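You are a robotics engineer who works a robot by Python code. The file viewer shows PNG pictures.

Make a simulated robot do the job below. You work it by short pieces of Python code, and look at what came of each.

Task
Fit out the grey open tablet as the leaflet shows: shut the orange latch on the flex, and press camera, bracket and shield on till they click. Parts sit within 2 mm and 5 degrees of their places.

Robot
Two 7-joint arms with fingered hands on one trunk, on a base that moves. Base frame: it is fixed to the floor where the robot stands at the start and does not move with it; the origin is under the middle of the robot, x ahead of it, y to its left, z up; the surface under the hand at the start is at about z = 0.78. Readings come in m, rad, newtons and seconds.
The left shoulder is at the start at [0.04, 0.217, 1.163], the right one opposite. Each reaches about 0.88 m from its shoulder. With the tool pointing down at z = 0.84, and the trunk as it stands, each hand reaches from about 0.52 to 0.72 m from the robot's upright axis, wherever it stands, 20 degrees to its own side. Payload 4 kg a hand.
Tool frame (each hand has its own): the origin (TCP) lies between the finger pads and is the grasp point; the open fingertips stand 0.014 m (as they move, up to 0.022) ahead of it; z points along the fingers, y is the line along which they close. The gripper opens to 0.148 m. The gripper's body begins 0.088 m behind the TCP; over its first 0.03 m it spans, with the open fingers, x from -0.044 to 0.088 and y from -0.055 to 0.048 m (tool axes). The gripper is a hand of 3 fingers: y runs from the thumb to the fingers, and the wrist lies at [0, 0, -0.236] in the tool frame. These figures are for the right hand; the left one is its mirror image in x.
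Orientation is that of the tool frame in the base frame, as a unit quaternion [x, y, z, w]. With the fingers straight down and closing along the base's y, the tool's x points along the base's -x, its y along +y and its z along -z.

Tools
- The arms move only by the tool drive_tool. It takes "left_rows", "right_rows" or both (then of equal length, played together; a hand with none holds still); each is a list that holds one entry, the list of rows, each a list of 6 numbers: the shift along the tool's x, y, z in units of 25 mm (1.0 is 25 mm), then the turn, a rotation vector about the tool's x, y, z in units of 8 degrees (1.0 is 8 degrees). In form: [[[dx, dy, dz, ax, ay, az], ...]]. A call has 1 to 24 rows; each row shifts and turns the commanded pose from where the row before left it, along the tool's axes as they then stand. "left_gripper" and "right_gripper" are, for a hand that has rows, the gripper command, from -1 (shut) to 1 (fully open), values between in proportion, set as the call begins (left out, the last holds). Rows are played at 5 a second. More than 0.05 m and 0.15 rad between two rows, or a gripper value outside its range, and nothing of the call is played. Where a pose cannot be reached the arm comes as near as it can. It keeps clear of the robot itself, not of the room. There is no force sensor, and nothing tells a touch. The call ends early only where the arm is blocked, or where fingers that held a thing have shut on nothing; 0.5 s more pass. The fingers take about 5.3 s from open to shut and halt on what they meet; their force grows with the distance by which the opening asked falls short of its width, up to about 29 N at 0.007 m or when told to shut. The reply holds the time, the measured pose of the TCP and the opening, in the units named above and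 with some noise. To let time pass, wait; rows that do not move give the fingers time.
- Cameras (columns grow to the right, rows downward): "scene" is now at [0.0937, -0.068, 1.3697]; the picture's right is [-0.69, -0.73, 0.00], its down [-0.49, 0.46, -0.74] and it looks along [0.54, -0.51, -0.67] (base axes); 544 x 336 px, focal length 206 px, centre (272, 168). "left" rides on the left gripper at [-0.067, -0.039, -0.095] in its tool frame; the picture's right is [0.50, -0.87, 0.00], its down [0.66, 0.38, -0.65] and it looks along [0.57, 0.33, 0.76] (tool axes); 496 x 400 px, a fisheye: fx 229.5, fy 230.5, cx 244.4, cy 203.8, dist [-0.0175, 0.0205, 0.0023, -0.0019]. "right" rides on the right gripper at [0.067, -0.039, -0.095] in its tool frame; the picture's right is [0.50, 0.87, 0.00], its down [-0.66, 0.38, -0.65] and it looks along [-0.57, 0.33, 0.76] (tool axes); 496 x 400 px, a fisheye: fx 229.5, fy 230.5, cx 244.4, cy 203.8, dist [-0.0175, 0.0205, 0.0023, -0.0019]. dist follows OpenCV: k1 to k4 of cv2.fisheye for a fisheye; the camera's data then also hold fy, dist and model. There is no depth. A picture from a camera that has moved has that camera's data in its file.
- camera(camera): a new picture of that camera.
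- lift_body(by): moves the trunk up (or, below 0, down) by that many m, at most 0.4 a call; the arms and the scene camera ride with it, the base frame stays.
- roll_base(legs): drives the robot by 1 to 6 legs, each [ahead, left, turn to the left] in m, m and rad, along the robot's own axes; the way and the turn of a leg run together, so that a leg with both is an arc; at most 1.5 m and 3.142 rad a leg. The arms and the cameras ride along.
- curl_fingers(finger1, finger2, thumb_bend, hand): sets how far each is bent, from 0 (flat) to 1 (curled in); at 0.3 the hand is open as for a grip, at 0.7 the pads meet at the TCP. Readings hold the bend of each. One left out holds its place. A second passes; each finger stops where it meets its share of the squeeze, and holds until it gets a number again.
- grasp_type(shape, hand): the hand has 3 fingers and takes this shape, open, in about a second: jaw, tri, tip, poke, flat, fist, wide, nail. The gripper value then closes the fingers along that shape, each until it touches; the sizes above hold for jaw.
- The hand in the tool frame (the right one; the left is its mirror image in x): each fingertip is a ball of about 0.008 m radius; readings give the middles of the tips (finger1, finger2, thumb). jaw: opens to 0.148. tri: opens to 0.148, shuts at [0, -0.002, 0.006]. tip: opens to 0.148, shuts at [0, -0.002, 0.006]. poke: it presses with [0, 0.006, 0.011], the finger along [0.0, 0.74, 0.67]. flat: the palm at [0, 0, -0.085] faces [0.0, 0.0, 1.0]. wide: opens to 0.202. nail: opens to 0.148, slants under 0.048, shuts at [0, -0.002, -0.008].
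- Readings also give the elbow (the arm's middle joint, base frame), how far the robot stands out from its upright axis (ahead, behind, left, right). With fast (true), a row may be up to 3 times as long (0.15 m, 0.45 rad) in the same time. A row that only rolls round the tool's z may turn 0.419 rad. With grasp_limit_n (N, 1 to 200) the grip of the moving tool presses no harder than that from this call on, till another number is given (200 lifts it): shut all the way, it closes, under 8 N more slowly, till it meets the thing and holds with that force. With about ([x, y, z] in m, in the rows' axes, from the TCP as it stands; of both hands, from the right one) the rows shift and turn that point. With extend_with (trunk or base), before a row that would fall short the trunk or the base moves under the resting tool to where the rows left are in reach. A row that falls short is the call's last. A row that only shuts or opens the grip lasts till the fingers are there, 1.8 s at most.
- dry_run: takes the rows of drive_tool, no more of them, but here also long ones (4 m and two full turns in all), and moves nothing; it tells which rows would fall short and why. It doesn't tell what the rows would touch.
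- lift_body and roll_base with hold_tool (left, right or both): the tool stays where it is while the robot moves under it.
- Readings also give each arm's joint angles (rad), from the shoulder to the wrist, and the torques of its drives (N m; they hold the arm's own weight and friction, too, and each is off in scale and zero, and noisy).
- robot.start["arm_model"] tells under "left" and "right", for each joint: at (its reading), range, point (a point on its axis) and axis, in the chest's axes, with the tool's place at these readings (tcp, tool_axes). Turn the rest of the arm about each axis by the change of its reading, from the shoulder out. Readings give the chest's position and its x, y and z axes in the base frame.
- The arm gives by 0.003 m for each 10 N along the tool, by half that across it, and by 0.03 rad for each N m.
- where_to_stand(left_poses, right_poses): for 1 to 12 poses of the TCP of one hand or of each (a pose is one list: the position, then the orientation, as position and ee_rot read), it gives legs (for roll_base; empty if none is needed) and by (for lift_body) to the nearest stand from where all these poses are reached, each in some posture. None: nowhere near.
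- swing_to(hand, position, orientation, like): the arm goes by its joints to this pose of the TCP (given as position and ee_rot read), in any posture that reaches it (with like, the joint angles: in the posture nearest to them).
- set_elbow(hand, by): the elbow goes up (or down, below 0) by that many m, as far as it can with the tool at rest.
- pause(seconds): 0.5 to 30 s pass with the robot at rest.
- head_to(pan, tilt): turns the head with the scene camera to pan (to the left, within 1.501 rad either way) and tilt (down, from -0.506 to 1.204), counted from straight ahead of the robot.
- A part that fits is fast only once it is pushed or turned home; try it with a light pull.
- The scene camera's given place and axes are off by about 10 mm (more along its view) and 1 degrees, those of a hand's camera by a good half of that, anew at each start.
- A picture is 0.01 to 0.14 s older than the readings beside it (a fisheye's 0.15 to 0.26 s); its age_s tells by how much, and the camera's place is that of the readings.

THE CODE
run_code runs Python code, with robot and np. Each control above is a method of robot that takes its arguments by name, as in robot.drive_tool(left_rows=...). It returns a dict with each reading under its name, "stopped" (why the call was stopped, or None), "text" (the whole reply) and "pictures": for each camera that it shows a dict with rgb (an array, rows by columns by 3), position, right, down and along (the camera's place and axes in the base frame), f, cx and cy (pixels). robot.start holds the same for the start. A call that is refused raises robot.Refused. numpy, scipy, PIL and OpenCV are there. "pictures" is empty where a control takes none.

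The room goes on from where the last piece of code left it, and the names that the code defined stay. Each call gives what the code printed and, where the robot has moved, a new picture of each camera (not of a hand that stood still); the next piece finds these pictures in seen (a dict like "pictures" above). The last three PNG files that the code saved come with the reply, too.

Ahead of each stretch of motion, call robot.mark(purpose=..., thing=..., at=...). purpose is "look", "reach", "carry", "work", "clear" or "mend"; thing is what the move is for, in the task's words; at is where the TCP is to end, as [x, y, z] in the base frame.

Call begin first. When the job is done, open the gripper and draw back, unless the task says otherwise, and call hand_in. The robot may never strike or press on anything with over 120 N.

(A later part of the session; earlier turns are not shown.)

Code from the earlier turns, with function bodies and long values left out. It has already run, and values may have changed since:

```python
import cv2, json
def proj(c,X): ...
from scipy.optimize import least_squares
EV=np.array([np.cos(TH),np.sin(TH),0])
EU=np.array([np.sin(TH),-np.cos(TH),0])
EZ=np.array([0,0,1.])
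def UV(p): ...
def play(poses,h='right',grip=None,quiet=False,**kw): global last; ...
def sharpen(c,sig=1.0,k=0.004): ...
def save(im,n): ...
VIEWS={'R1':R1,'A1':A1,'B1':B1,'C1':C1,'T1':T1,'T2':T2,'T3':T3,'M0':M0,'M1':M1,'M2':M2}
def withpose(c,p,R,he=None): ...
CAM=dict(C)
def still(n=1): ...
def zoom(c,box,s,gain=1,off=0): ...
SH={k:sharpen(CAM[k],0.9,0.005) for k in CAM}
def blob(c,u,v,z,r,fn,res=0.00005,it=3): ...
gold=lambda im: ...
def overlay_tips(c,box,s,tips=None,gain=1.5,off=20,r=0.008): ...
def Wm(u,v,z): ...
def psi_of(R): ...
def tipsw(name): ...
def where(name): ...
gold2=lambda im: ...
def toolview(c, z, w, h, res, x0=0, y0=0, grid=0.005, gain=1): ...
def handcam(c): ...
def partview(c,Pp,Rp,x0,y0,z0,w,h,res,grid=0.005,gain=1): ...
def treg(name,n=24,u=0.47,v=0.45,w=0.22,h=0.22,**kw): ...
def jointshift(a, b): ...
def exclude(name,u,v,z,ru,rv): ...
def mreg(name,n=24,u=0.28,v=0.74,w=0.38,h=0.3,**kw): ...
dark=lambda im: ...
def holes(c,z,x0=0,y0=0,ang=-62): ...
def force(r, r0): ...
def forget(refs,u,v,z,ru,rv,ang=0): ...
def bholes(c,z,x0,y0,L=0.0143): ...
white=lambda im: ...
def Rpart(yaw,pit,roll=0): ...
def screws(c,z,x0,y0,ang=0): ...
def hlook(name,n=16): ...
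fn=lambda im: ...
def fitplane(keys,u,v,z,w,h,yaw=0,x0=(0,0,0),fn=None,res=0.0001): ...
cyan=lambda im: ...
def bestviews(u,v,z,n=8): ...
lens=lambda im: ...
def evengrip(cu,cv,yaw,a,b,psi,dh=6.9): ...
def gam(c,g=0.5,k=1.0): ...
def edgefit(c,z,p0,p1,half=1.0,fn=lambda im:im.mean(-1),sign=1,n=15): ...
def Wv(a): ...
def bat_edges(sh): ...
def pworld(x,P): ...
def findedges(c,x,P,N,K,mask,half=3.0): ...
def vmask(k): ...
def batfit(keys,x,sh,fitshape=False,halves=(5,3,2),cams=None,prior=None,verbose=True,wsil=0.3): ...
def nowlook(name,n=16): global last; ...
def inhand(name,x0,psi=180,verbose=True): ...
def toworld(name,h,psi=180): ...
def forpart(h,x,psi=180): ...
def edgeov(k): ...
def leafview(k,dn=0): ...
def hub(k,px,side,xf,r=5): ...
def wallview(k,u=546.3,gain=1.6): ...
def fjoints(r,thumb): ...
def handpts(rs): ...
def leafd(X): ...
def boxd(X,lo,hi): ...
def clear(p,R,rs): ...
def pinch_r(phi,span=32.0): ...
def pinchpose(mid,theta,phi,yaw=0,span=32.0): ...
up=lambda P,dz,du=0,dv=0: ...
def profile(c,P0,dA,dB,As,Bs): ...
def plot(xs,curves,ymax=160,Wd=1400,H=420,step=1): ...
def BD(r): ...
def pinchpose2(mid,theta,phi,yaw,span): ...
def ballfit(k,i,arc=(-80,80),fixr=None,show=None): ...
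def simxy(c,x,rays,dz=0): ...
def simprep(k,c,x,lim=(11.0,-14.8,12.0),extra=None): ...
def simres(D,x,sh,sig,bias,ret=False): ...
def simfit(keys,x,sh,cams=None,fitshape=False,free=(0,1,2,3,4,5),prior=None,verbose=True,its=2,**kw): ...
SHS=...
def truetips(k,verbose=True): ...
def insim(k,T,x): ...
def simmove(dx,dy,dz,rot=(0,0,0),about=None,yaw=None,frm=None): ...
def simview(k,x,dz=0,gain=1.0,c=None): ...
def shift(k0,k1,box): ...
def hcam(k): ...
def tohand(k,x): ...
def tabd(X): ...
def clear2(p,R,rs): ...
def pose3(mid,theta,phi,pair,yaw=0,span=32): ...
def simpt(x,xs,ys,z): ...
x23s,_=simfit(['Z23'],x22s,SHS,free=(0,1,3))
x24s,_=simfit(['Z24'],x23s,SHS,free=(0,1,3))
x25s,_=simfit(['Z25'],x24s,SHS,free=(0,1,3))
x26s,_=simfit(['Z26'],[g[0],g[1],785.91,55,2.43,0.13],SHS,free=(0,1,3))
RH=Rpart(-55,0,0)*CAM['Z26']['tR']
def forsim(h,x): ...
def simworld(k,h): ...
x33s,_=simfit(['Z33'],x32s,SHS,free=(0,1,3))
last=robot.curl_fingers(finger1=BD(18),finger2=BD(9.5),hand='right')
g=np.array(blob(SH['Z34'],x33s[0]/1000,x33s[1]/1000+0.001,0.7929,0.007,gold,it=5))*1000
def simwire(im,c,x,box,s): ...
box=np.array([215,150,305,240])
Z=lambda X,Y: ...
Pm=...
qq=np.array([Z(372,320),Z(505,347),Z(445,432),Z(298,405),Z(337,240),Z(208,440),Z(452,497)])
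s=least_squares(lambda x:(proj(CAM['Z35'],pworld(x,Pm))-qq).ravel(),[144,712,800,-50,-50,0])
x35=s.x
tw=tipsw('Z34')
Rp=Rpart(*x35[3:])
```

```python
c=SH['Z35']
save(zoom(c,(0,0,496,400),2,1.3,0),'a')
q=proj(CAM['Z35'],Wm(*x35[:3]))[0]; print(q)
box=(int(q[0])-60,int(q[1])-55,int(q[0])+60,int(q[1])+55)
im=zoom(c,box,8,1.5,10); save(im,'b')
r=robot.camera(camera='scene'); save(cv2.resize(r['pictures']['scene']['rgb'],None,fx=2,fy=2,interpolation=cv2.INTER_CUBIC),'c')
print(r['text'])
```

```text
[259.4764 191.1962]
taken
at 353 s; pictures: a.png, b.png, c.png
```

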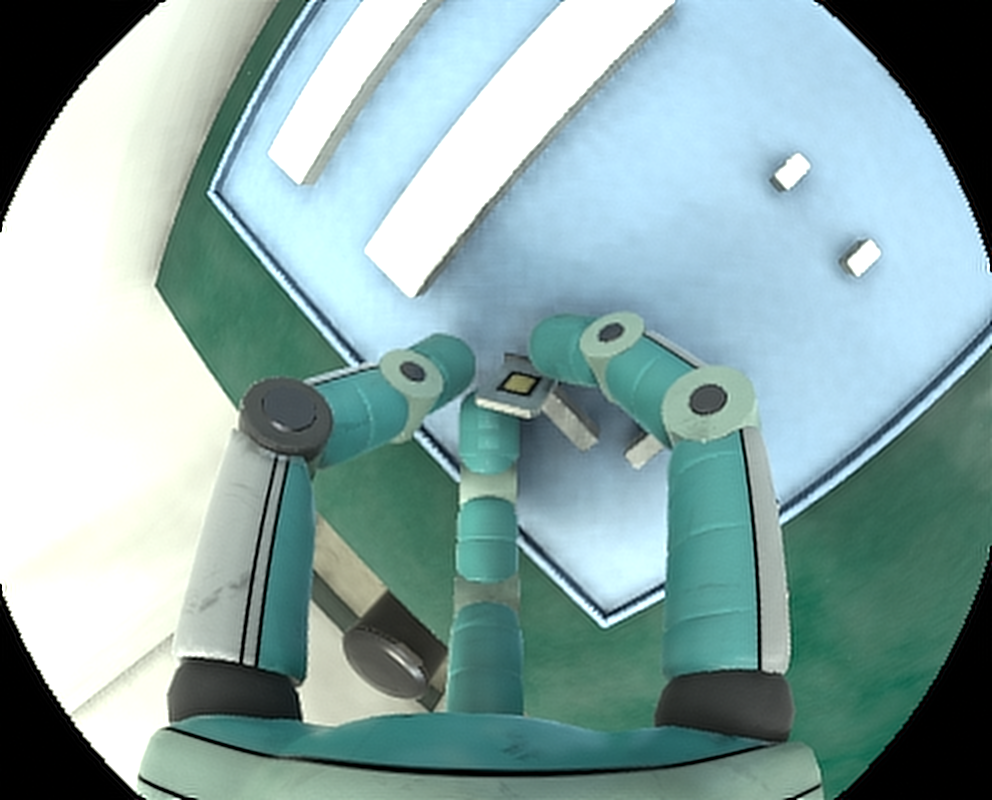

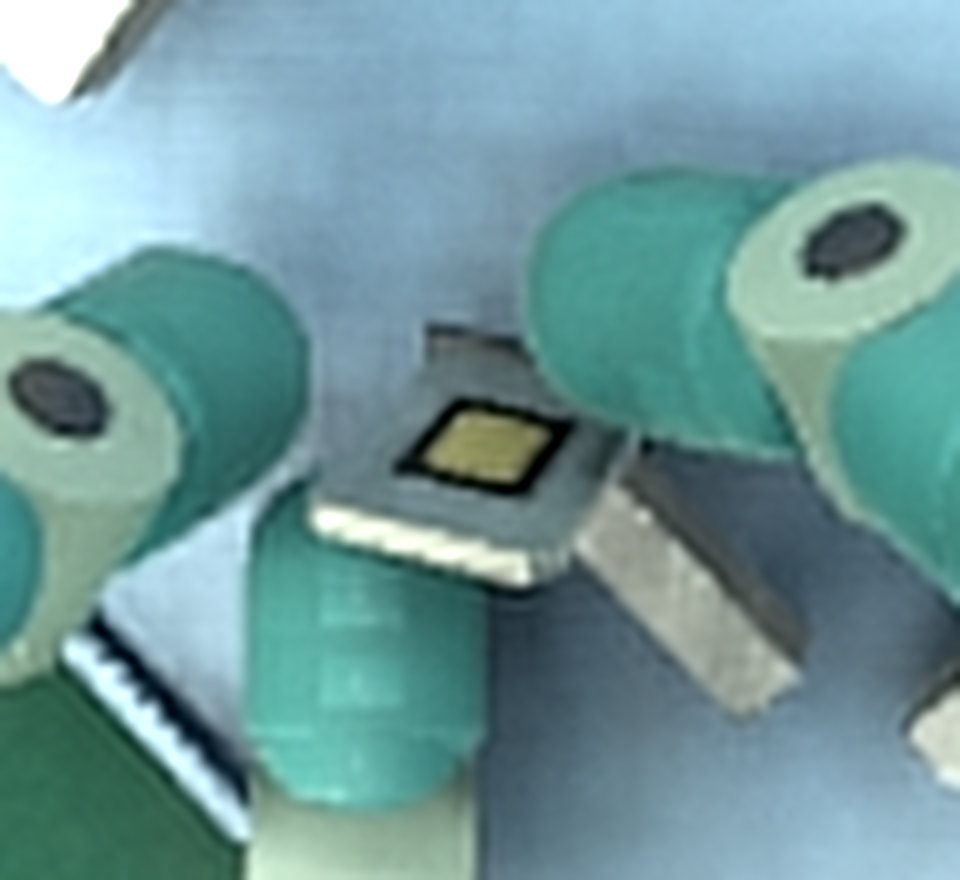

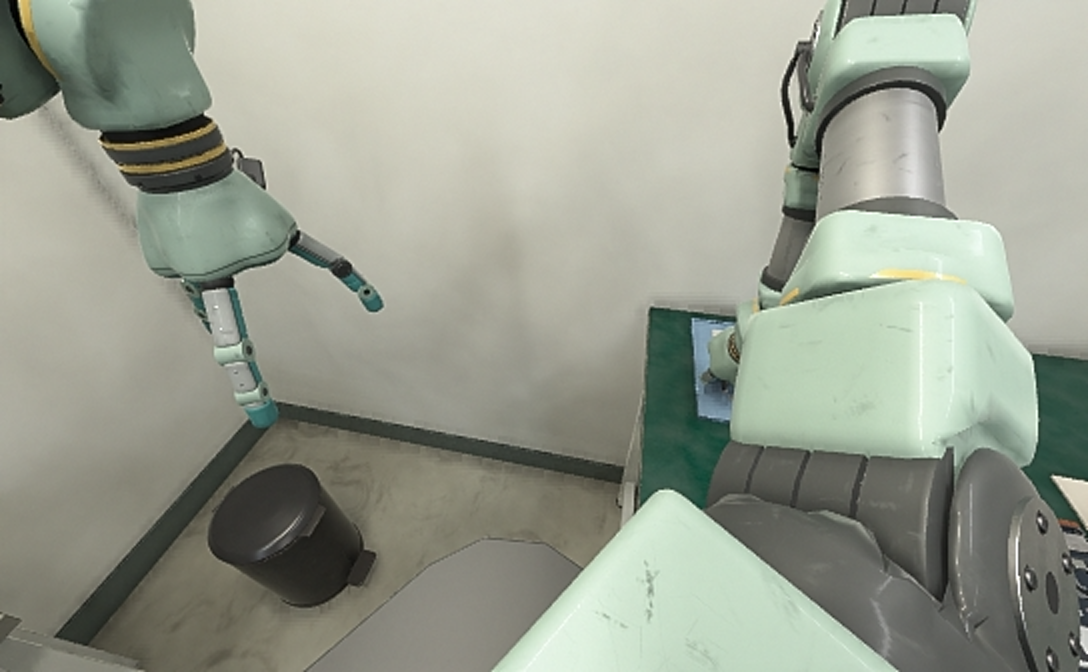

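```python
ks=[k for k in CAM if k.startswith('Z')]
for k in ks:
    c=CAM[k]; rd=c['rd']
    print(k,round(rd.get('time',0),1) if 'time' in rd else '',(UV(c['tp'])*1000).round(1),'psi',psi_of(c['tR']).round(0),'z',UV(c['tR'].apply([0,0,1])).round(2),'open',rd['right_opening'],(np.array(rd['right_fingertips'])*1000).round(1).tolist())
print([k for k in last.keys()])
print(last['text'])
print(EU,EV)
```

```text
Z1  [401.7 376.4 832.5] psi 180.0 z [-0.   -0.09 -1.  ] open 0.0496 [[21.2, 14.0, 5.3], [-20.6, 14.8, 4.8], [0.6, -37.1, 6.5]]
Z2  [403.6 378.7 825.3] psi -180.0 z [ 0.01 -0.09 -1.  ] open 0.0508 [[22.0, 14.6, 4.1], [-21.9, 15.3, 3.8], [0.6, -37.1, 6.5]]
Z3  [402.9 377.8 825. ] psi -180.0 z [ 0.01 -0.07 -1.  ] open 0.0513 [[22.0, 14.6, 4.1], [-21.8, 14.9, 3.8], [0.4, -38.8, 6.0]]
Z3b  [403.1 377.6 825. ] psi -180.0 z [ 0.01 -0.07 -1.  ] open 0.0515 [[22.0, 14.6, 4.1], [-21.0, 14.2, 3.6], [0.4, -38.8, 6.0]]
Z4  [403.2 376.1 825.1] psi -180.0 z [ 0.01 -0.07 -1.  ] open 0.0443 [[22.0, 11.9, 4.1], [-20.7, 13.2, 4.7], [-0.3, -43.0, 5.7]]
Z5  [406.7 372.9 825.3] psi -180.0 z [ 0.01 -0.07 -1.  ] open 0.0456 [[22.0, 11.9, 4.1], [-20.7, 13.2, 4.7], [0.2, -44.7, 6.2]]
Z6  [523.5 403.1 837.1] psi 178.0 z [-0.24  0.   -0.97] open 0.0458 [[22.0, 11.9, 4.1], [-21.2, 13.4, 4.4], [0.2, -44.7, 6.2]]
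Z7  [181.8 725.2 814.1] psi -131.0 z [-0.31  0.42 -0.85] open 0.0328 [[24.6, 14.9, 4.7], [-13.4, 7.9, 6.3], [-0.2, -24.4, 8.1]]
Z8  [181.8 725.2 814. ] psi -131.0 z [-0.31  0.42 -0.85] open 0.0278 [[24.6, 14.9, 4.7], [-12.4, 6.5, 6.0], [-0.7, -18.7, 7.6]]
Z9  [184.6 724.6 803.5] psi -131.0 z [-0.33  0.41 -0.85] open 0.0221 [[25.2, 14.3, 4.9], [-12.4, 6.5, 6.0], [0.0, -13.5, 6.0]]
Z10  [184.4 725.2 802.8] psi -131.0 z [-0.33  0.42 -0.85] open 0.0216 [[24.8, 14.4, 4.3], [-11.9, 6.3, 6.1], [0.0, -13.5, 6.0]]
Z11  [183.3 724.8 802. ] psi -131.0 z [-0.33  0.41 -0.85] open 0.0206 [[24.2, 13.3, 3.1], [-10.6, 5.3, 5.9], [-0.5, -13.9, 6.0]]
Z12  [184.  725.6 802.3] psi -131.0 z [-0.33  0.42 -0.85] open 0.0202 [[23.3, 12.8, 3.8], [-12.0, 6.3, 5.1], [-0.5, -13.9, 6.0]]
Z13  [184.1 725.1 801.7] psi -131.0 z [-0.32  0.41 -0.85] open 0.0186 [[22.4, 11.6, 5.1], [-11.3, 6.4, 5.3], [-0.1, -13.3, 5.9]]
Z14  [184.  725.  802.5] psi -131.0 z [-0.33  0.42 -0.85] open 0.0186 [[22.4, 11.6, 5.1], [-11.3, 6.4, 5.3], [-0.1, -13.3, 5.9]]
Z15  [184.2 725.2 802.5] psi -131.0 z [-0.33  0.42 -0.85] open 0.0153 [[19.8, 9.8, 6.6], [-11.3, 5.9, 5.8], [-0.1, -13.3, 5.9]]
Z16  [184.2 724.8 807.9] psi -131.0 z [-0.33  0.41 -0.85] open 0.0149 [[18.8, 10.7, 5.5], [-12.7, 6.8, 6.6], [-0.1, -13.3, 5.9]]
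Z17  [193.8 713.2 791.4] psi -114.0 z [-0.  0. -1.] open 0.0299 [[19.3, 11.6, -7.6], [-19.6, 10.9, -7.8], [0.3, -22.6, -7.6]]
Z18  [193.8 713.3 784.6] psi -114.0 z [-0. -0. -1.] open 0.0299 [[19.3, 11.6, -7.6], [-19.6, 10.9, -7.8], [0.3, -22.6, -7.6]]
Z19  [192.8 713.1 784.3] psi -114.0 z [-0. -0. -1.] open 0.0139 [[8.8, 5.2, -11.0], [-10.2, 6.2, -10.6], [0.0, -13.4, -9.6]]
Z20  [192.8 713.1 784.3] psi -114.0 z [-0. -0. -1.] open 0.0139 [[8.8, 5.2, -11.0], [-10.2, 6.2, -10.6], [0.0, -13.4, -9.6]]
Z21  [192.3 713.2 789.6] psi -114.0 z [-0.  0. -1.] open 0.0079 [[11.1, 6.2, -8.2], [-9.8, 5.8, -8.5], [0.2, -11.6, -7.4]]
Z22  [192.9 713.4 791.5] psi -114.0 z [-0. -0. -1.] open 0.0275 [[19.5, 10.3, -8.8], [-19.6, 11.5, -8.5], [0.2, -22.1, -8.2]]
Z23  [187.3 725.6 785.4] psi -124.0 z [-0.  0. -1.] open 0.0268 [[17.5, 10.3, -8.7], [-18.1, 10.9, -7.9], [0.7, -21.1, -8.3]]
Z24  [188.6 726.2 783.7] psi -125.0 z [-0.  0. -1.] open 0.023 [[16.5, 10.0, -8.4], [-16.5, 10.2, -7.8], [0.0, -21.1, -8.0]]
Z25  [184.3 728.3 784. ] psi -125.0 z [ 0.  0. -1.] open 0.0264 [[17.7, 11.5, -8.8], [-19.5, 11.3, -7.8], [-0.4, -22.2, -7.8]]
Z26  [184.  728.6 784.1] psi -125.0 z [-0.    0.01 -1.  ] open 0.0203 [[15.1, 7.5, -8.8], [-15.3, 7.5, -9.1], [0.4, -16.1, -9.7]]
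Z27  [184.4 728.6 790.3] psi -125.0 z [ 0.  0. -1.] open 0.0199 [[15.1, 7.5, -8.8], [-15.3, 7.5, -9.1], [0.4, -16.1, -9.7]]
Z28  [146.7 718.8 796.6] psi 179.0 z [ 0.01  0.11 -0.99] open 0.0199 [[15.1, 7.5, -8.8], [-15.3, 7.5, -9.1], [0.4, -16.1, -9.7]]
Z29  [144.9 720.8 792.7] psi 177.0 z [-0.    0.11 -0.99] open 0.0199 [[15.1, 7.5, -8.8], [-15.3, 7.5, -9.1], [0.4, -16.1, -9.7]]
Z30  [145.  720.4 798.7] psi 178.0 z [-0.    0.11 -0.99] open 0.027 [[18.8, 10.9, -8.2], [-19.2, 10.4, -8.2], [-0.6, -21.9, -7.6]]
Z31  [136.8 718.8 818.9] psi -168.0 z [ 0.02  0.5  -0.87] open 0.0106 [[19.4, 11.7, 0.0], [-8.0, 4.7, -3.1], [-0.4, -4.7, -2.7]]
Z32  [137.  717.3 818. ] psi -168.0 z [ 0.02  0.5  -0.87] open 0.0223 [[25.7, 15.4, 5.8], [-13.8, 7.6, 5.8], [0.5, -11.5, 6.0]]
Z33  [137.3 719.7 804.5] psi -170.0 z [ 0.03  0.49 -0.87] open 0.0223 [[25.7, 15.4, 5.8], [-13.8, 7.6, 5.8], [0.5, -11.5, 6.0]]
Z34  [137.3 719.6 804.4] psi -170.0 z [ 0.03  0.49 -0.87] open 0.0152 [[20.4, 11.4, 6.4], [-7.2, 5.1, 5.7], [0.5, -11.5, 6.0]]
Z35  [137.3 719.6 804.4] psi -170.0 z [ 0.03  0.49 -0.87] open 0.0152 [[20.4, 11.4, 6.4], [-7.2, 5.1, 5.7], [0.5, -11.5, 6.0]]
['stopped', 'text', 'time_s', 'left_position', 'left_ee_rot', 'left_opening', 'left_shape', 'left_bend', 'left_fingertips', 'left_joint angles', 'left_joint torques', 'left_elbow', 'right_position', 'right_ee_rot', 'right_opening', 'right_shape', 'right_bend', 'right_fingertips', 'right_joint angles', 'right_joint torques', 'right_elbow', 'trunk travel left (down, up)', 'robot x, y, heading', 'stands out', 'chest position', 'chest axes', 'head pan, tilt', 'pictures']
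time_s: 353.1
left_position: [0.4649, 0.2446, 1.0966]
left_ee_rot: [-0.354, 0.935, 0.001, -0.001]
left_opening: 0.1477
left_shape: jaw
left_bend: [0.3, 0.3, 0.3]
left_fingertips: [[-0.071, 0.0414, 0.0061], [0.071, 0.041, 0.0058], [-0.0005, -0.0815, 0.0062]]
left_joint angles: [1.986, 0.002, -1.588, 1.426, -1.805, 1.97, -0.787]
left_joint torques: [15.54, 1.54, 6.86, -1.37, 0.03, 0.03, 0.09]
left_elbow: [0.2311, 0.4026, 1.3091]
right_position: [0.6668, -0.3019, 0.8055]
right_ee_rot: [-0.651, 0.714, -0.222, 0.131]
right_opening: 0.0152
right_shape: fingers
right_bend: [0.62, 0.69, 0.68]
right_fingertips: [[0.0204, 0.0114, 0.0064], [-0.0072, 0.0051, 0.0057], [0.0005, -0.0115, 0.006]]
right_joint angles: [-0.752, 2.189, -0.785, 2.145, 0.014, -0.78, 0.07]
right_joint torques: [6.59, 11.87, -0.28, 0.39, -0.07, -0.48, 0.02]
right_elbow: [0.566, -0.2559, 1.2899]
trunk travel left (down, up): [-0.334, 0.172]
robot x, y, heading: [0.0751, 0.0165, 0.726]
stands out: [0.54, 0.276, 0.276, 0.676]
chest position: [0.0805, 0.0144, 1.1636]
chest axes: [[0.7479, 0.6638, -0.0037], [-0.6638, 0.7479, 0.0025], [0.0044, 0.0006, 1.0]]
head pan, tilt: [-0.759, 0.733]
[-0.2334 -0.9724  0.    ] [ 0.9724 -0.2334  0.    ]
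at 353 s; pictures: none, as the robot has not moved
```

```python
box=(190,120,330,240)
ims=[zoom(SH[k],box,5,1.5,10) for k in ['Z25','Z26','Z27','Z28']]
save(np.vstack([np.hstack(ims[:2]),np.hstack(ims[2:])]),'a')
ims=[zoom(SH[k],box,5,1.5,10) for k in ['Z30','Z32','Z33','Z34']]
save(np.vstack([np.hstack(ims[:2]),np.hstack(ims[2:])]),'b')
save(zoom(SH['Z28'],(60,60,440,360),3,1.4,10),'c')
```

```text
at 353 s; pictures: a.png, b.png, c.png
```

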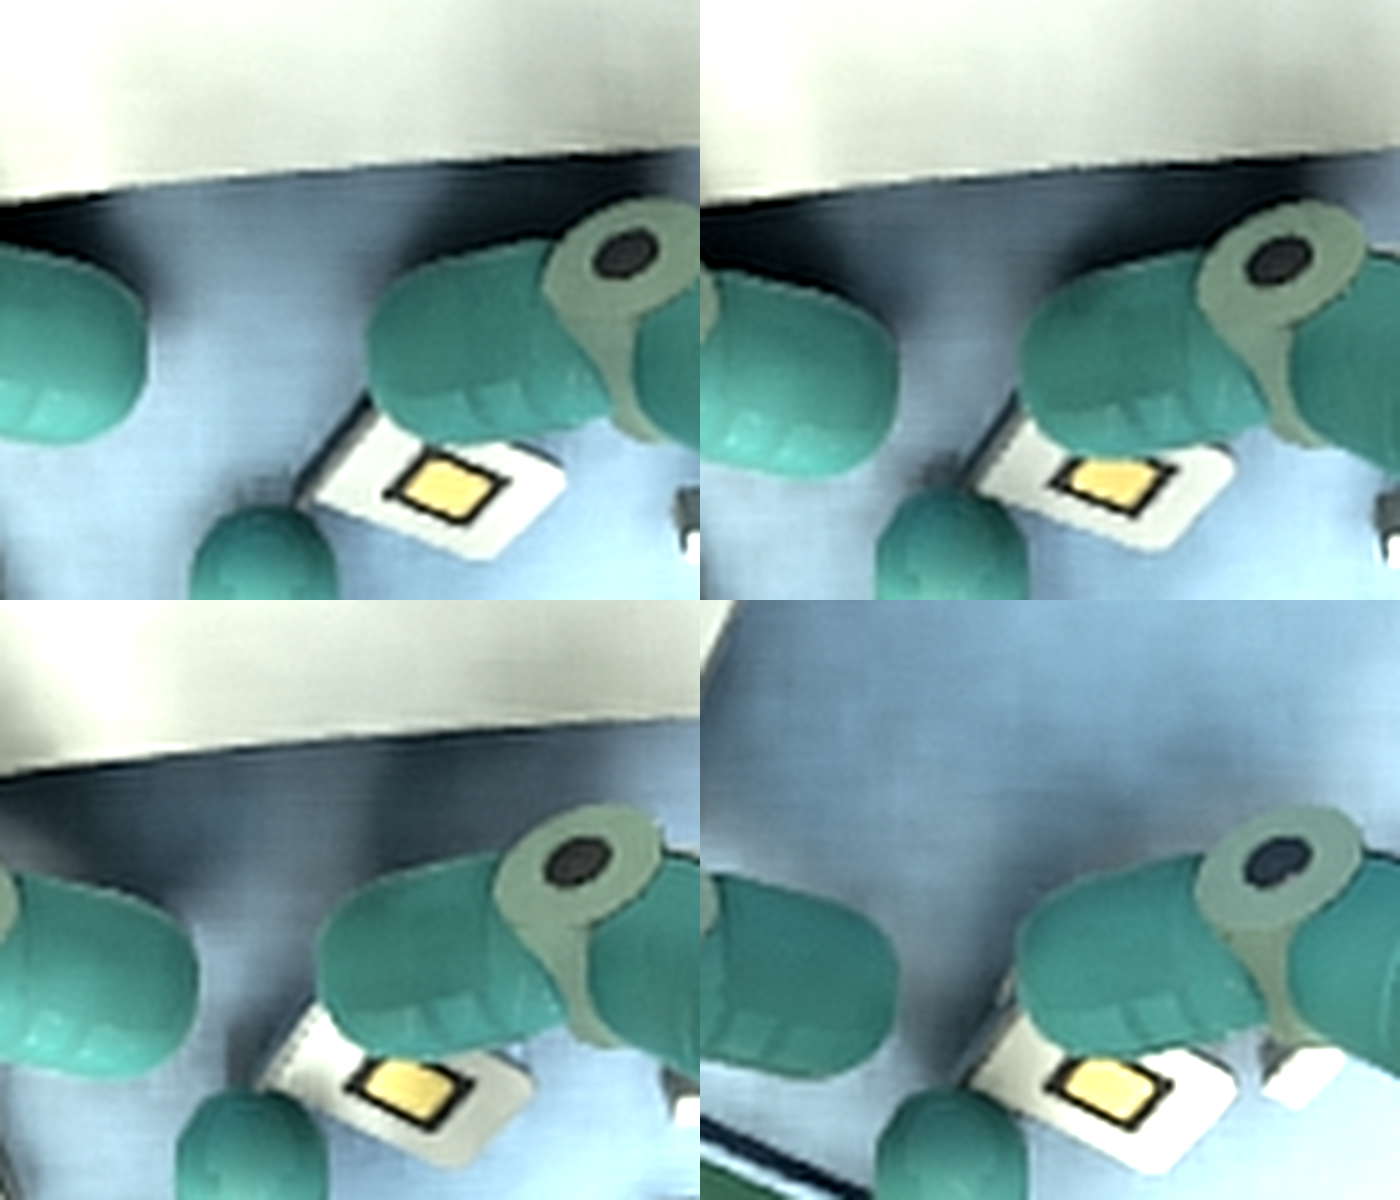

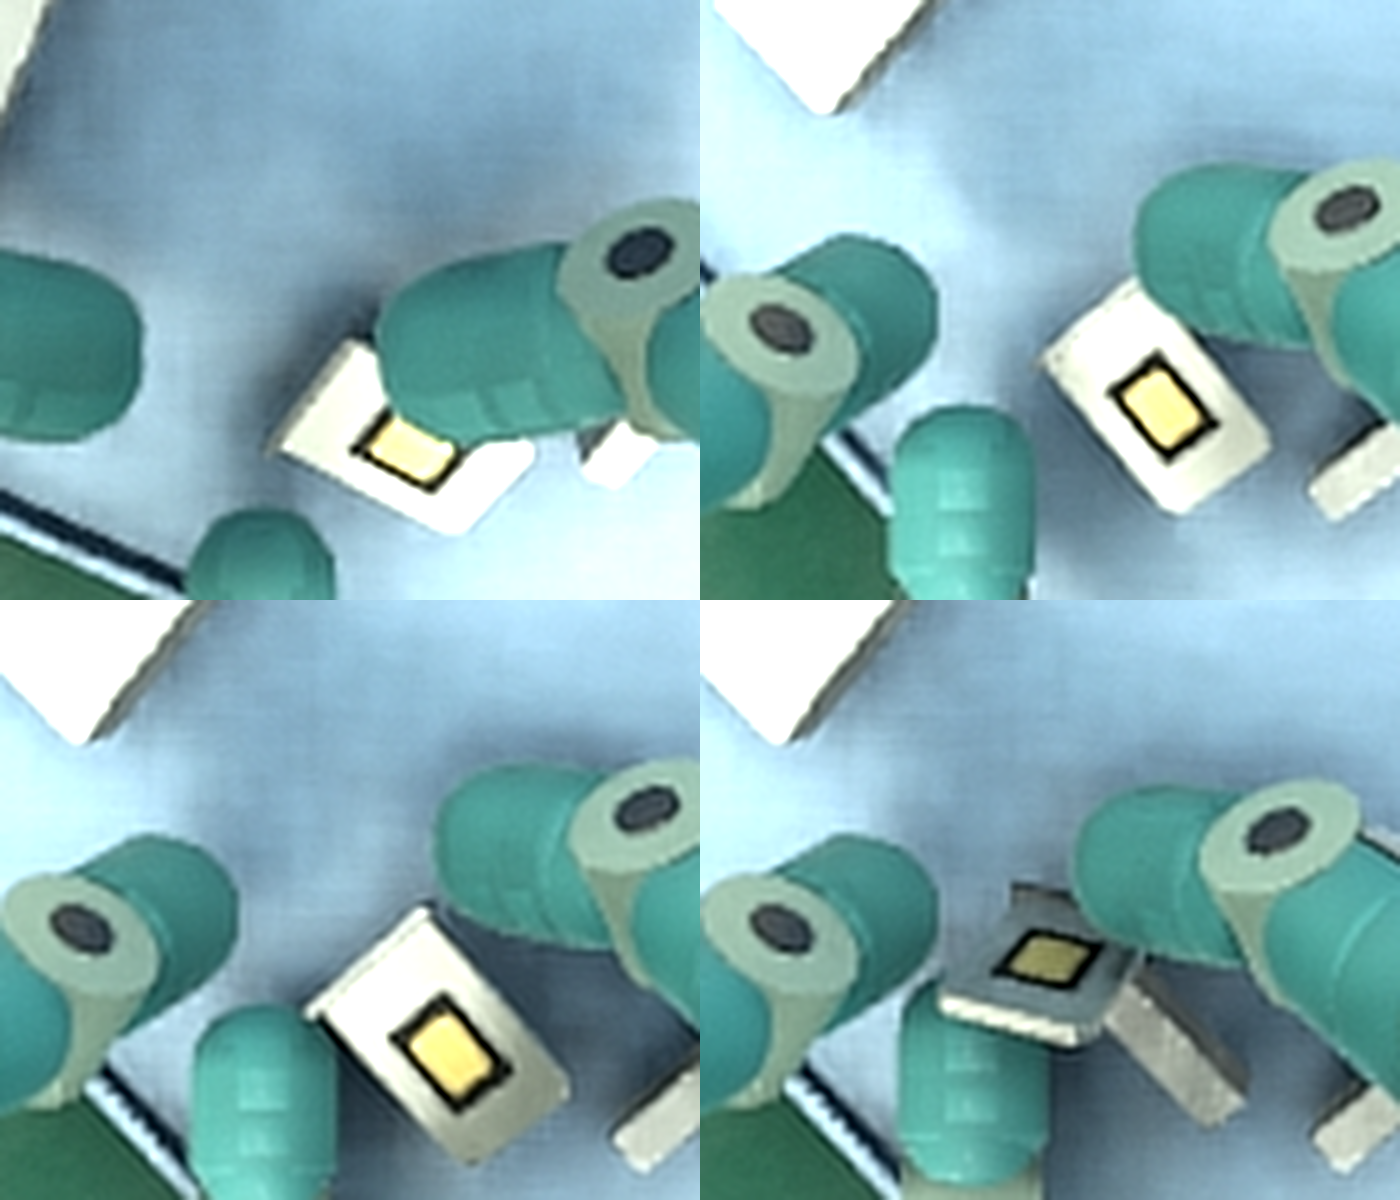

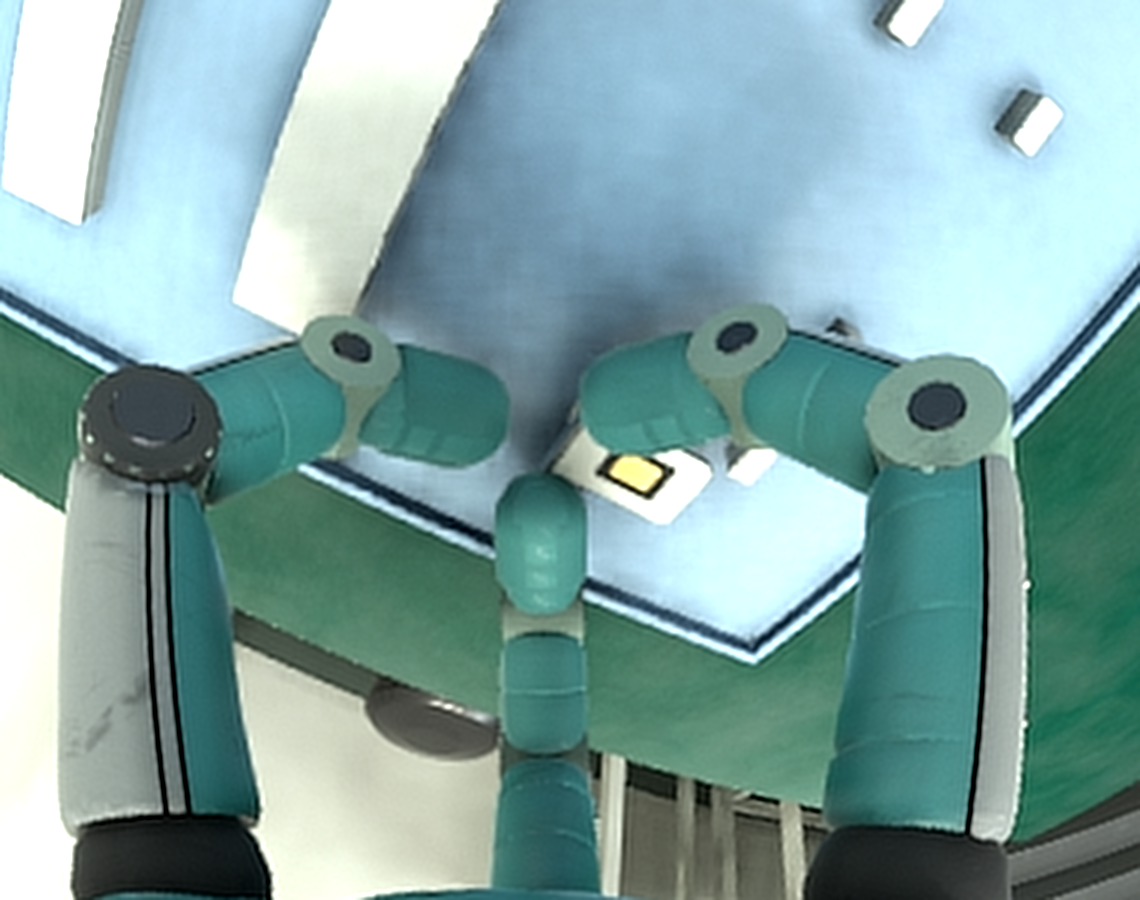

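```python
for k in CAM:
    c=CAM[k]; rd=c.get('rd')
    if not rd or 'right_fingertips' not in rd: continue
    T=np.array(rd['right_fingertips'])*1000
    print(k,rd.get('time_s'),rd.get('right_shape'),(UV(c['tp'])*1000).round(0),'r',np.hypot(T[:,0],T[:,1]).round(0),'z',T[:,2].round(0))
```

```text
810.] r [11. 11.  9.] z [-8. -8. -8.]
P1 45.4 nail [539. 447. 830.] r [11. 11.  9.] z [-8. -8. -8.]
P2 47.1 nail [539. 448. 817.] r [11. 11.  9.] z [-8. -8. -8.]
P3 48.4 nail [539. 448. 813.] r [11. 11.  9.] z [-8. -8. -8.]
P4 53.0 nail [490. 484. 830.] r [26. 26. 26.] z [-9. -8. -8.]
P5 55.4 nail [505. 486. 817.] r [26. 26. 26.] z [-9. -8. -8.]
P6 56.9 nail [507. 486. 813.] r [26. 26. 26.] z [-9. -8. -8.]
P7 58.4 nail [507. 486. 812.] r [25. 26. 26.] z [-8. -8. -8.]
P8 60.3 nail [493. 500. 833.] r [26. 26. 26.] z [-8. -8. -8.]
Q1 63.3 nail [383. 652. 803.] r [23. 25. 23.] z [-8. -8. -9.]
Q2 65.0 nail [382. 652. 787.] r [23. 25. 23.] z [-8. -8. -9.]
Q3 68.2 nail [384. 651. 789.] r [7. 8. 8.] z [-7. -7. -7.]
Q4 70.7 nail [383. 651. 794.] r [23. 23. 23.] z [-8. -8. -8.]
Q5 72.1 nail [383. 651. 786.] r [23. 23. 23.] z [-8. -8. -8.]
Q6 73.0 nail [384. 652. 785.] r [23. 23. 23.] z [-8. -8. -8.]
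Q7 74.0 nail [384. 652. 784.] r [23. 23. 23.] z [-8. -8. -9.]
Q8 75.4 nail [383. 651. 784.] r [18. 18. 19.] z [-8. -9. -8.]
Q9 76.9 nail [383. 652. 800.] r [18. 18. 19.] z [-8. -8. -8.]
Q10 79.5 nail [478. 483. 820.] r [18. 18. 19.] z [-8. -8. -8.]
Q11 81.2 nail [479. 485. 812.] r [18. 18. 19.] z [-8. -8. -8.]
Q12 82.4 nail [479. 485. 810.] r [18. 18. 19.] z [-8. -8. -8.]
Q13 83.8 nail [479. 485. 810.] r [20. 21. 21.] z [-8. -8. -9.]
Q14 87.9 nail [480. 485. 812.] r [ 9. 10.  9.] z [-8. -8. -8.]
Q15 89.3 nail [480. 485. 812.] r [10.  9.  9.] z [-9. -9. -9.]
Q16 92.2 nail [476. 497. 833.] r [23. 23. 24.] z [-9. -8. -9.]
K1 95.1 nail [394. 761. 794.] r [8. 8. 7.] z [-7. -7. -8.]
K2 97.8 nail [385. 745. 788.] r [6. 8. 7.] z [-7. -8. -7.]
K3 100.2 nail [401. 791. 788.] r [7. 8. 7.] z [-7. -8. -7.]
K4 102.6 nail [395. 778. 787.] r [7. 8. 7.] z [-7. -8. -7.]
K5 106.8 nail [385. 748. 796.] r [22. 22. 24.] z [-8. -8. -8.]
K6 108.5 nail [383. 751. 785.] r [21. 21. 21.] z [-8. -8. -8.]
K7 110.2 nail [382. 751. 785.] r [14. 17. 18.] z [-10.  -9. -10.]
K8 111.6 nail [383. 752. 799.] r [14. 16. 16.] z [-9. -9. -8.]
K9 114.8 nail [531. 453. 823.] r [14. 16. 16.] z [-9. -9. -8.]
K10 116.3 nail [532. 454. 814.] r [14. 16. 16.] z [-9. -9. -8.]
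K11 118.0 nail [531. 454. 811.] r [14. 16. 16.] z [-9. -9. -8.]
K12 119.4 nail [532. 454. 812.] r [23. 20. 21.] z [-8. -8. -9.]
K13 123.9 nail [533. 448. 811.] r [10.  9. 10.] z [-9. -8. -9.]
K14 126.6 nail [524. 470. 833.] r [24. 23. 23.] z [-9. -8. -8.]
S1 129.4 nail [356. 684. 803.] r [20. 20. 20.] z [-9. -8. -7.]
S2 130.8 nail [353. 684. 794.] r [20. 20. 20.] z [-9. -8. -7.]
S3 132.1 nail [354. 684. 794.] r [18. 14. 16.] z [-8. -8. -9.]
S4 133.5 nail [354. 681. 809.] r [18. 14. 16.] z [-8. -8. -9.]
S5 136.5 nail [531. 409. 822.] r [18. 13. 16.] z [-8. -9. -9.]
S6 138.1 nail [532. 411. 814.] r [18. 14. 16.] z [-8. -9. -9.]
S7 140.7 nail [532. 410. 812.] r [19. 18. 19.] z [ -8.  -8. -10.]
U1 145.0 nail [134. 652. 795.] r [9. 8. 8.] z [-6. -7. -7.]
U2 148.9 nail [176. 650. 789.] r [8. 8. 8.] z [-8. -7. -7.]
U3 151.3 nail [139. 650. 788.] r [8. 8. 8.] z [-8. -7. -7.]
U4 153.6 nail [154. 650. 786.] r [7. 7. 7.] z [-7. -7. -8.]
U5 157.1 nail [197. 655. 793.] r [19. 20. 20.] z [-7. -8. -8.]
U6 158.5 nail [196. 658. 784.] r [19. 20. 20.] z [-7. -8. -8.]
U7 161.5 nail [196. 660. 800.] r [17. 15. 17.] z [-8. -9. -8.]
U8 165.7 nail [308. 411. 823.] r [17. 15. 17.] z [-8. -9. -9.]
U9 167.2 nail [308. 412. 813.] r [17. 15. 17.] z [-8. -9. -9.]
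U10 169.9 nail [308. 413. 812.] r [19. 18. 20.] z [ -8.  -9. -10.]
U11 176.7 nail [309. 470. 833.] r [19. 20. 20.] z [-8. -8. -8.]
V1 180.3 nail [124. 713. 798.] r [19. 20. 20.] z [-8. -8. -8.]
V2 182.1 nail [125. 714. 784.] r [16. 16. 17.] z [-8. -8. -8.]
V3 183.4 nail [124. 714. 786.] r [15. 13. 14.] z [-8. -8. -8.]
V4 185.0 nail [125. 715. 801.] r [15. 12. 14.] z [-8. -8. -8.]
V5 187.9 nail [309. 465. 824.] r [13. 12. 14.] z [-8. -8. -8.]
V6 189.8 nail [308. 466. 812.] r [13. 13. 14.] z [-8. -8. -8.]
V7 192.4 nail [308. 466. 823.] r [16. 16. 17.] z [-8. -8. -8.]
V8 194.2 nail [323. 431. 812.] r [16. 16. 17.] z [-8. -8. -8.]
V9 196.5 nail [320. 457. 834.] r [16. 16. 17.] z [-9. -8. -8.]
W1 199.8 nail [259. 696. 795.] r [16. 16. 17.] z [-9. -8. -8.]
W2 201.2 nail [260. 696. 785.] r [16. 16. 17.] z [-9. -8. -8.]
W3 203.4 nail [259. 696. 784.] r [14. 14. 13.] z [-8. -9. -8.]
W4 207.5 nail [310. 509. 820.] r [14. 13. 14.] z [-8. -9. -9.]
W5 209.0 nail [312. 508. 812.] r [14. 13. 14.] z [-8. -9. -9.]
W6 211.7 nail [311. 508. 821.] r [16. 15. 16.] z [-8. -8. -8.]
W7 215.3 nail [312. 507. 811.] r [ 8.  9. 10.] z [-9. -9. -9.]
W8 218.4 nail [313. 507. 826.] r [23. 23. 23.] z [-8. -8. -8.]
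X1 221.9 nail [198. 776. 824.] r [36. 36. 36.] z [-3. -3. -2.]
X2 223.7 nail [199. 777. 797.] r [40. 41. 40.] z [2. 2. 2.]
X3 225.0 nail [200. 778. 796.] r [35. 33. 31.] z [-6. -6. -8.]
X4 225.0 nail [200. 778. 796.] r [35. 33. 31.] z [-6. -6. -8.]
X5 228.9 nail [199. 776. 794.] r [33. 25. 29.] z [ -7. -10.  -8.]
X6 232.2 nail [198. 768. 830.] r [41. 42. 41.] z [3. 2. 3.]
X7 236.8 jaw [199. 757. 824.] r [40. 41. 41.] z [6. 6. 6.]
X8 239.1 jaw [199. 756. 802.] r [40. 41. 41.] z [6. 6. 6.]
X9 240.3 jaw [199. 755. 800.] r [31. 29. 37.] z [5. 7. 6.]
X10 241.8 jaw [199. 756. 813.] r [25. 25. 38.] z [6. 5. 6.]
Y1 245.8 jaw [403. 428. 830.] r [25. 25. 38.] z [6. 5. 6.]
Y2 247.5 jaw [404. 431. 822.] r [28. 27. 38.] z [5. 6. 6.]
Y3 248.5 jaw [404. 431. 822.] r [28. 27. 38.] z [5. 6. 6.]
Y4 250.2 fingers [404. 431. 822.] r [29. 27. 44.] z [5. 5. 6.]
Y5 252.3 fingers [408. 422. 822.] r [29. 27. 45.] z [5. 5. 6.]
Y6 255.9 jaw [196. 827. 819.] r [38. 39. 39.] z [6. 6. 6.]
Y7 258.0 jaw [196. 825. 801.] r [38. 39. 39.] z [6. 6. 6.]
Y8 260.1 jaw [197. 825. 801.] r [25. 26. 37.] z [5. 5. 6.]
Z1 265.3 jaw [402. 376. 833.] r [25. 25. 37.] z [5. 5. 6.]
Z2 266.9 jaw [404. 379. 825.] r [26. 27. 37.] z [4. 4. 6.]
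Z3 268.1 jaw [403. 378. 825.] r [26. 26. 39.] z [4. 4. 6.]
Z3b 269.1 jaw [403. 378. 825.] r [26. 25. 39.] z [4. 4. 6.]
Z4 270.5 fingers [403. 376. 825.] r [25. 25. 43.] z [4. 5. 6.]
Z5 272.3 fingers [407. 373. 825.] r [25. 25. 45.] z [4. 5. 6.]
Z6 274.6 fingers [524. 403. 837.] r [25. 25. 45.] z [4. 4. 6.]
Z7 279.5 fingers [182. 725. 814.] r [29. 16. 24.] z [5. 6. 8.]
Z8 280.0 fingers [182. 725. 814.] r [29. 14. 19.] z [5. 6. 8.]
Z9 281.8 fingers [185. 725. 804.] r [29. 14. 14.] z [5. 6. 6.]
Z10 283.3 fingers [184. 725. 803.] r [29. 13. 14.] z [4. 6. 6.]
Z11 285.2 fingers [183. 725. 802.] r [28. 12. 14.] z [3. 6. 6.]
Z12 286.5 fingers [184. 726. 802.] r [27. 14. 14.] z [4. 5. 6.]
Z13 287.8 fingers [184. 725. 802.] r [25. 13. 13.] z [5. 5. 6.]
Z14 289.0 fingers [184. 725. 802.] r [25. 13. 13.] z [5. 5. 6.]
Z15 291.2 fingers [184. 725. 803.] r [22. 13. 13.] z [7. 6. 6.]
Z16 292.7 fingers [184. 725. 808.] r [22. 14. 13.] z [6. 7. 6.]
Z17 303.3 nail [194. 713. 791.] r [23. 22. 23.] z [-8. -8. -8.]
Z18 304.6 nail [194. 713. 785.] r [23. 22. 23.] z [-8. -8. -8.]
Z19 306.3 nail [193. 713. 784.] r [10. 12. 13.] z [-11. -11. -10.]
Z20 306.3 nail [193. 713. 784.] r [10. 12. 13.] z [-11. -11. -10.]
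Z21 308.0 nail [192. 713. 790.] r [13. 11. 12.] z [-8. -8. -7.]
Z22 309.4 nail [193. 713. 791.] r [22. 23. 22.] z [-9. -8. -8.]
Z23 311.2 nail [187. 726. 785.] r [20. 21. 21.] z [-9. -8. -8.]
Z24 312.7 nail [189. 726. 784.] r [19. 19. 21.] z [-8. -8. -8.]
Z25 314.7 nail [184. 728. 784.] r [21. 23. 22.] z [-9. -8. -8.]
Z26 320.4 nail [184. 729. 784.] r [17. 17. 16.] z [ -9.  -9. -10.]
Z27 322.5 nail [184. 729. 790.] r [17. 17. 16.] z [ -9.  -9. -10.]
Z28 328.4 nail [147. 719. 797.] r [17. 17. 16.] z [ -9.  -9. -10.]
Z29 332.5 nail [145. 721. 793.] r [17. 17. 16.] z [ -9.  -9. -10.]
Z30 335.3 nail [145. 720. 799.] r [22. 22. 22.] z [-8. -8. -8.]
Z31 338.5 fingers [137. 719. 819.] r [23.  9.  5.] z [ 0. -3. -3.]
Z32 348.6 fingers [137. 717. 818.] r [30. 16. 12.] z [6. 6. 6.]
Z33 350.2 fingers [137. 720. 804.] r [30. 16. 12.] z [6. 6. 6.]
Z34 353.1 fingers [137. 720. 804.] r [23.  9. 12.] z [6. 6. 6.]
Z35 353.1 fingers [137. 720. 804.] r [23.  9. 12.] z [6. 6. 6.]
at 353 s; pictures: none, as the robot has not moved
```

```python
h=tohand('Z26',x26s); print(h.round(2))
for k in ['Z26','Z27','Z28','Z29']:
    h,_=simfit([k],h,SHS,cams=[hcam(k)],its=4)
    T=np.array(CAM[k]['rd']['right_fingertips']); 
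    print('  tips in SIM frame',(UV(Rpart(*h[3:6]).inv().apply(RH.apply(T)-Wm(*h[:3])))*1000).round(1).tolist())
for k,x in [('Z23',x23s),('Z24',x24s),('Z25',x25s),('Z26',x26s),('Z33',x33s)]:
    c=CAM[k]; T=np.array(c['rd']['right_fingertips'])
    print(k,(UV(Rpart(*x[3:6]).inv().apply(c['tp']+c['tR'].apply(T)-Wm(*x[:3])))*1000).round(1).tolist())
box=(190,120,330,240)
ims=[]
for k,x in [('Z33',x33s),('Z35',x35)]:
    im=overlay_tips(SH[k],box,7); ims.append(simwire(im,CAM[k],x,box,7))
save(np.hstack(ims),'a')
```

```text
[ -0.57 -20.51   1.82   1.19   2.43   0.13]
['Z26'] sim [ -0.56 -20.4    1.89   2.44   0.58  -0.47] sd [0.41 0.31 0.52 0.52 0.57 0.75] sig,bias [ 0.89 -0.12] rms 3.0 
  tips in SIM frame [[16.2, 12.2, 6.7], [-14.2, 13.6, 7.1], [2.6, 36.5, 7.5]]
['Z27'] sim [ -0.42 -19.71   3.81   1.34  -7.95   0.26] sd [0.3  0.24 0.4  0.56 0.66 0.55] sig,bias [ 0.94 -0.1 ] rms 4.3 
  tips in SIM frame [[15.7, 10.9, 6.7], [-14.7, 11.8, 6.8], [1.7, 34.6, 10.8]]
['Z28'] sim [ -0.34 -19.51   4.03   2.4   -8.99  -1.14] sd [0.23 0.2  0.32 0.33 0.41 0.36] sig,bias [ 0.93 -0.06] rms 3.9 
  tips in SIM frame [[16.0, 10.4, 6.2], [-14.4, 11.7, 7.2], [2.5, 34.2, 11.2]]
['Z29'] sim [ -0.27 -19.44   4.21   1.93  -9.02  -1.03] sd [0.23 0.2  0.31 0.33 0.42 0.38] sig,bias [0.97 0.02] rms 3.8 
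  tips in SIM frame [[15.8, 10.4, 6.0], [-14.6, 11.6, 7.0], [2.1, 34.1, 11.0]]
Z23 [[17.7, 13.6, 7.6], [-17.8, 11.9, 6.8], [0.0, 44.4, 5.9]]
Z24 [[16.7, 11.3, 5.7], [-16.3, 10.5, 5.1], [-0.3, 42.1, 4.0]]
Z25 [[17.5, 13.7, 6.3], [-19.7, 13.7, 5.2], [-0.8, 47.2, 3.9]]
Z26 [[15.9, 12.9, 6.5], [-14.5, 13.6, 6.6], [1.8, 36.8, 6.4]]
Z33 [[21.0, 13.2, 1.7], [-19.3, 13.9, 1.6], [-8.7, 32.5, 12.1]]
at 353 s; pictures: a.png
```

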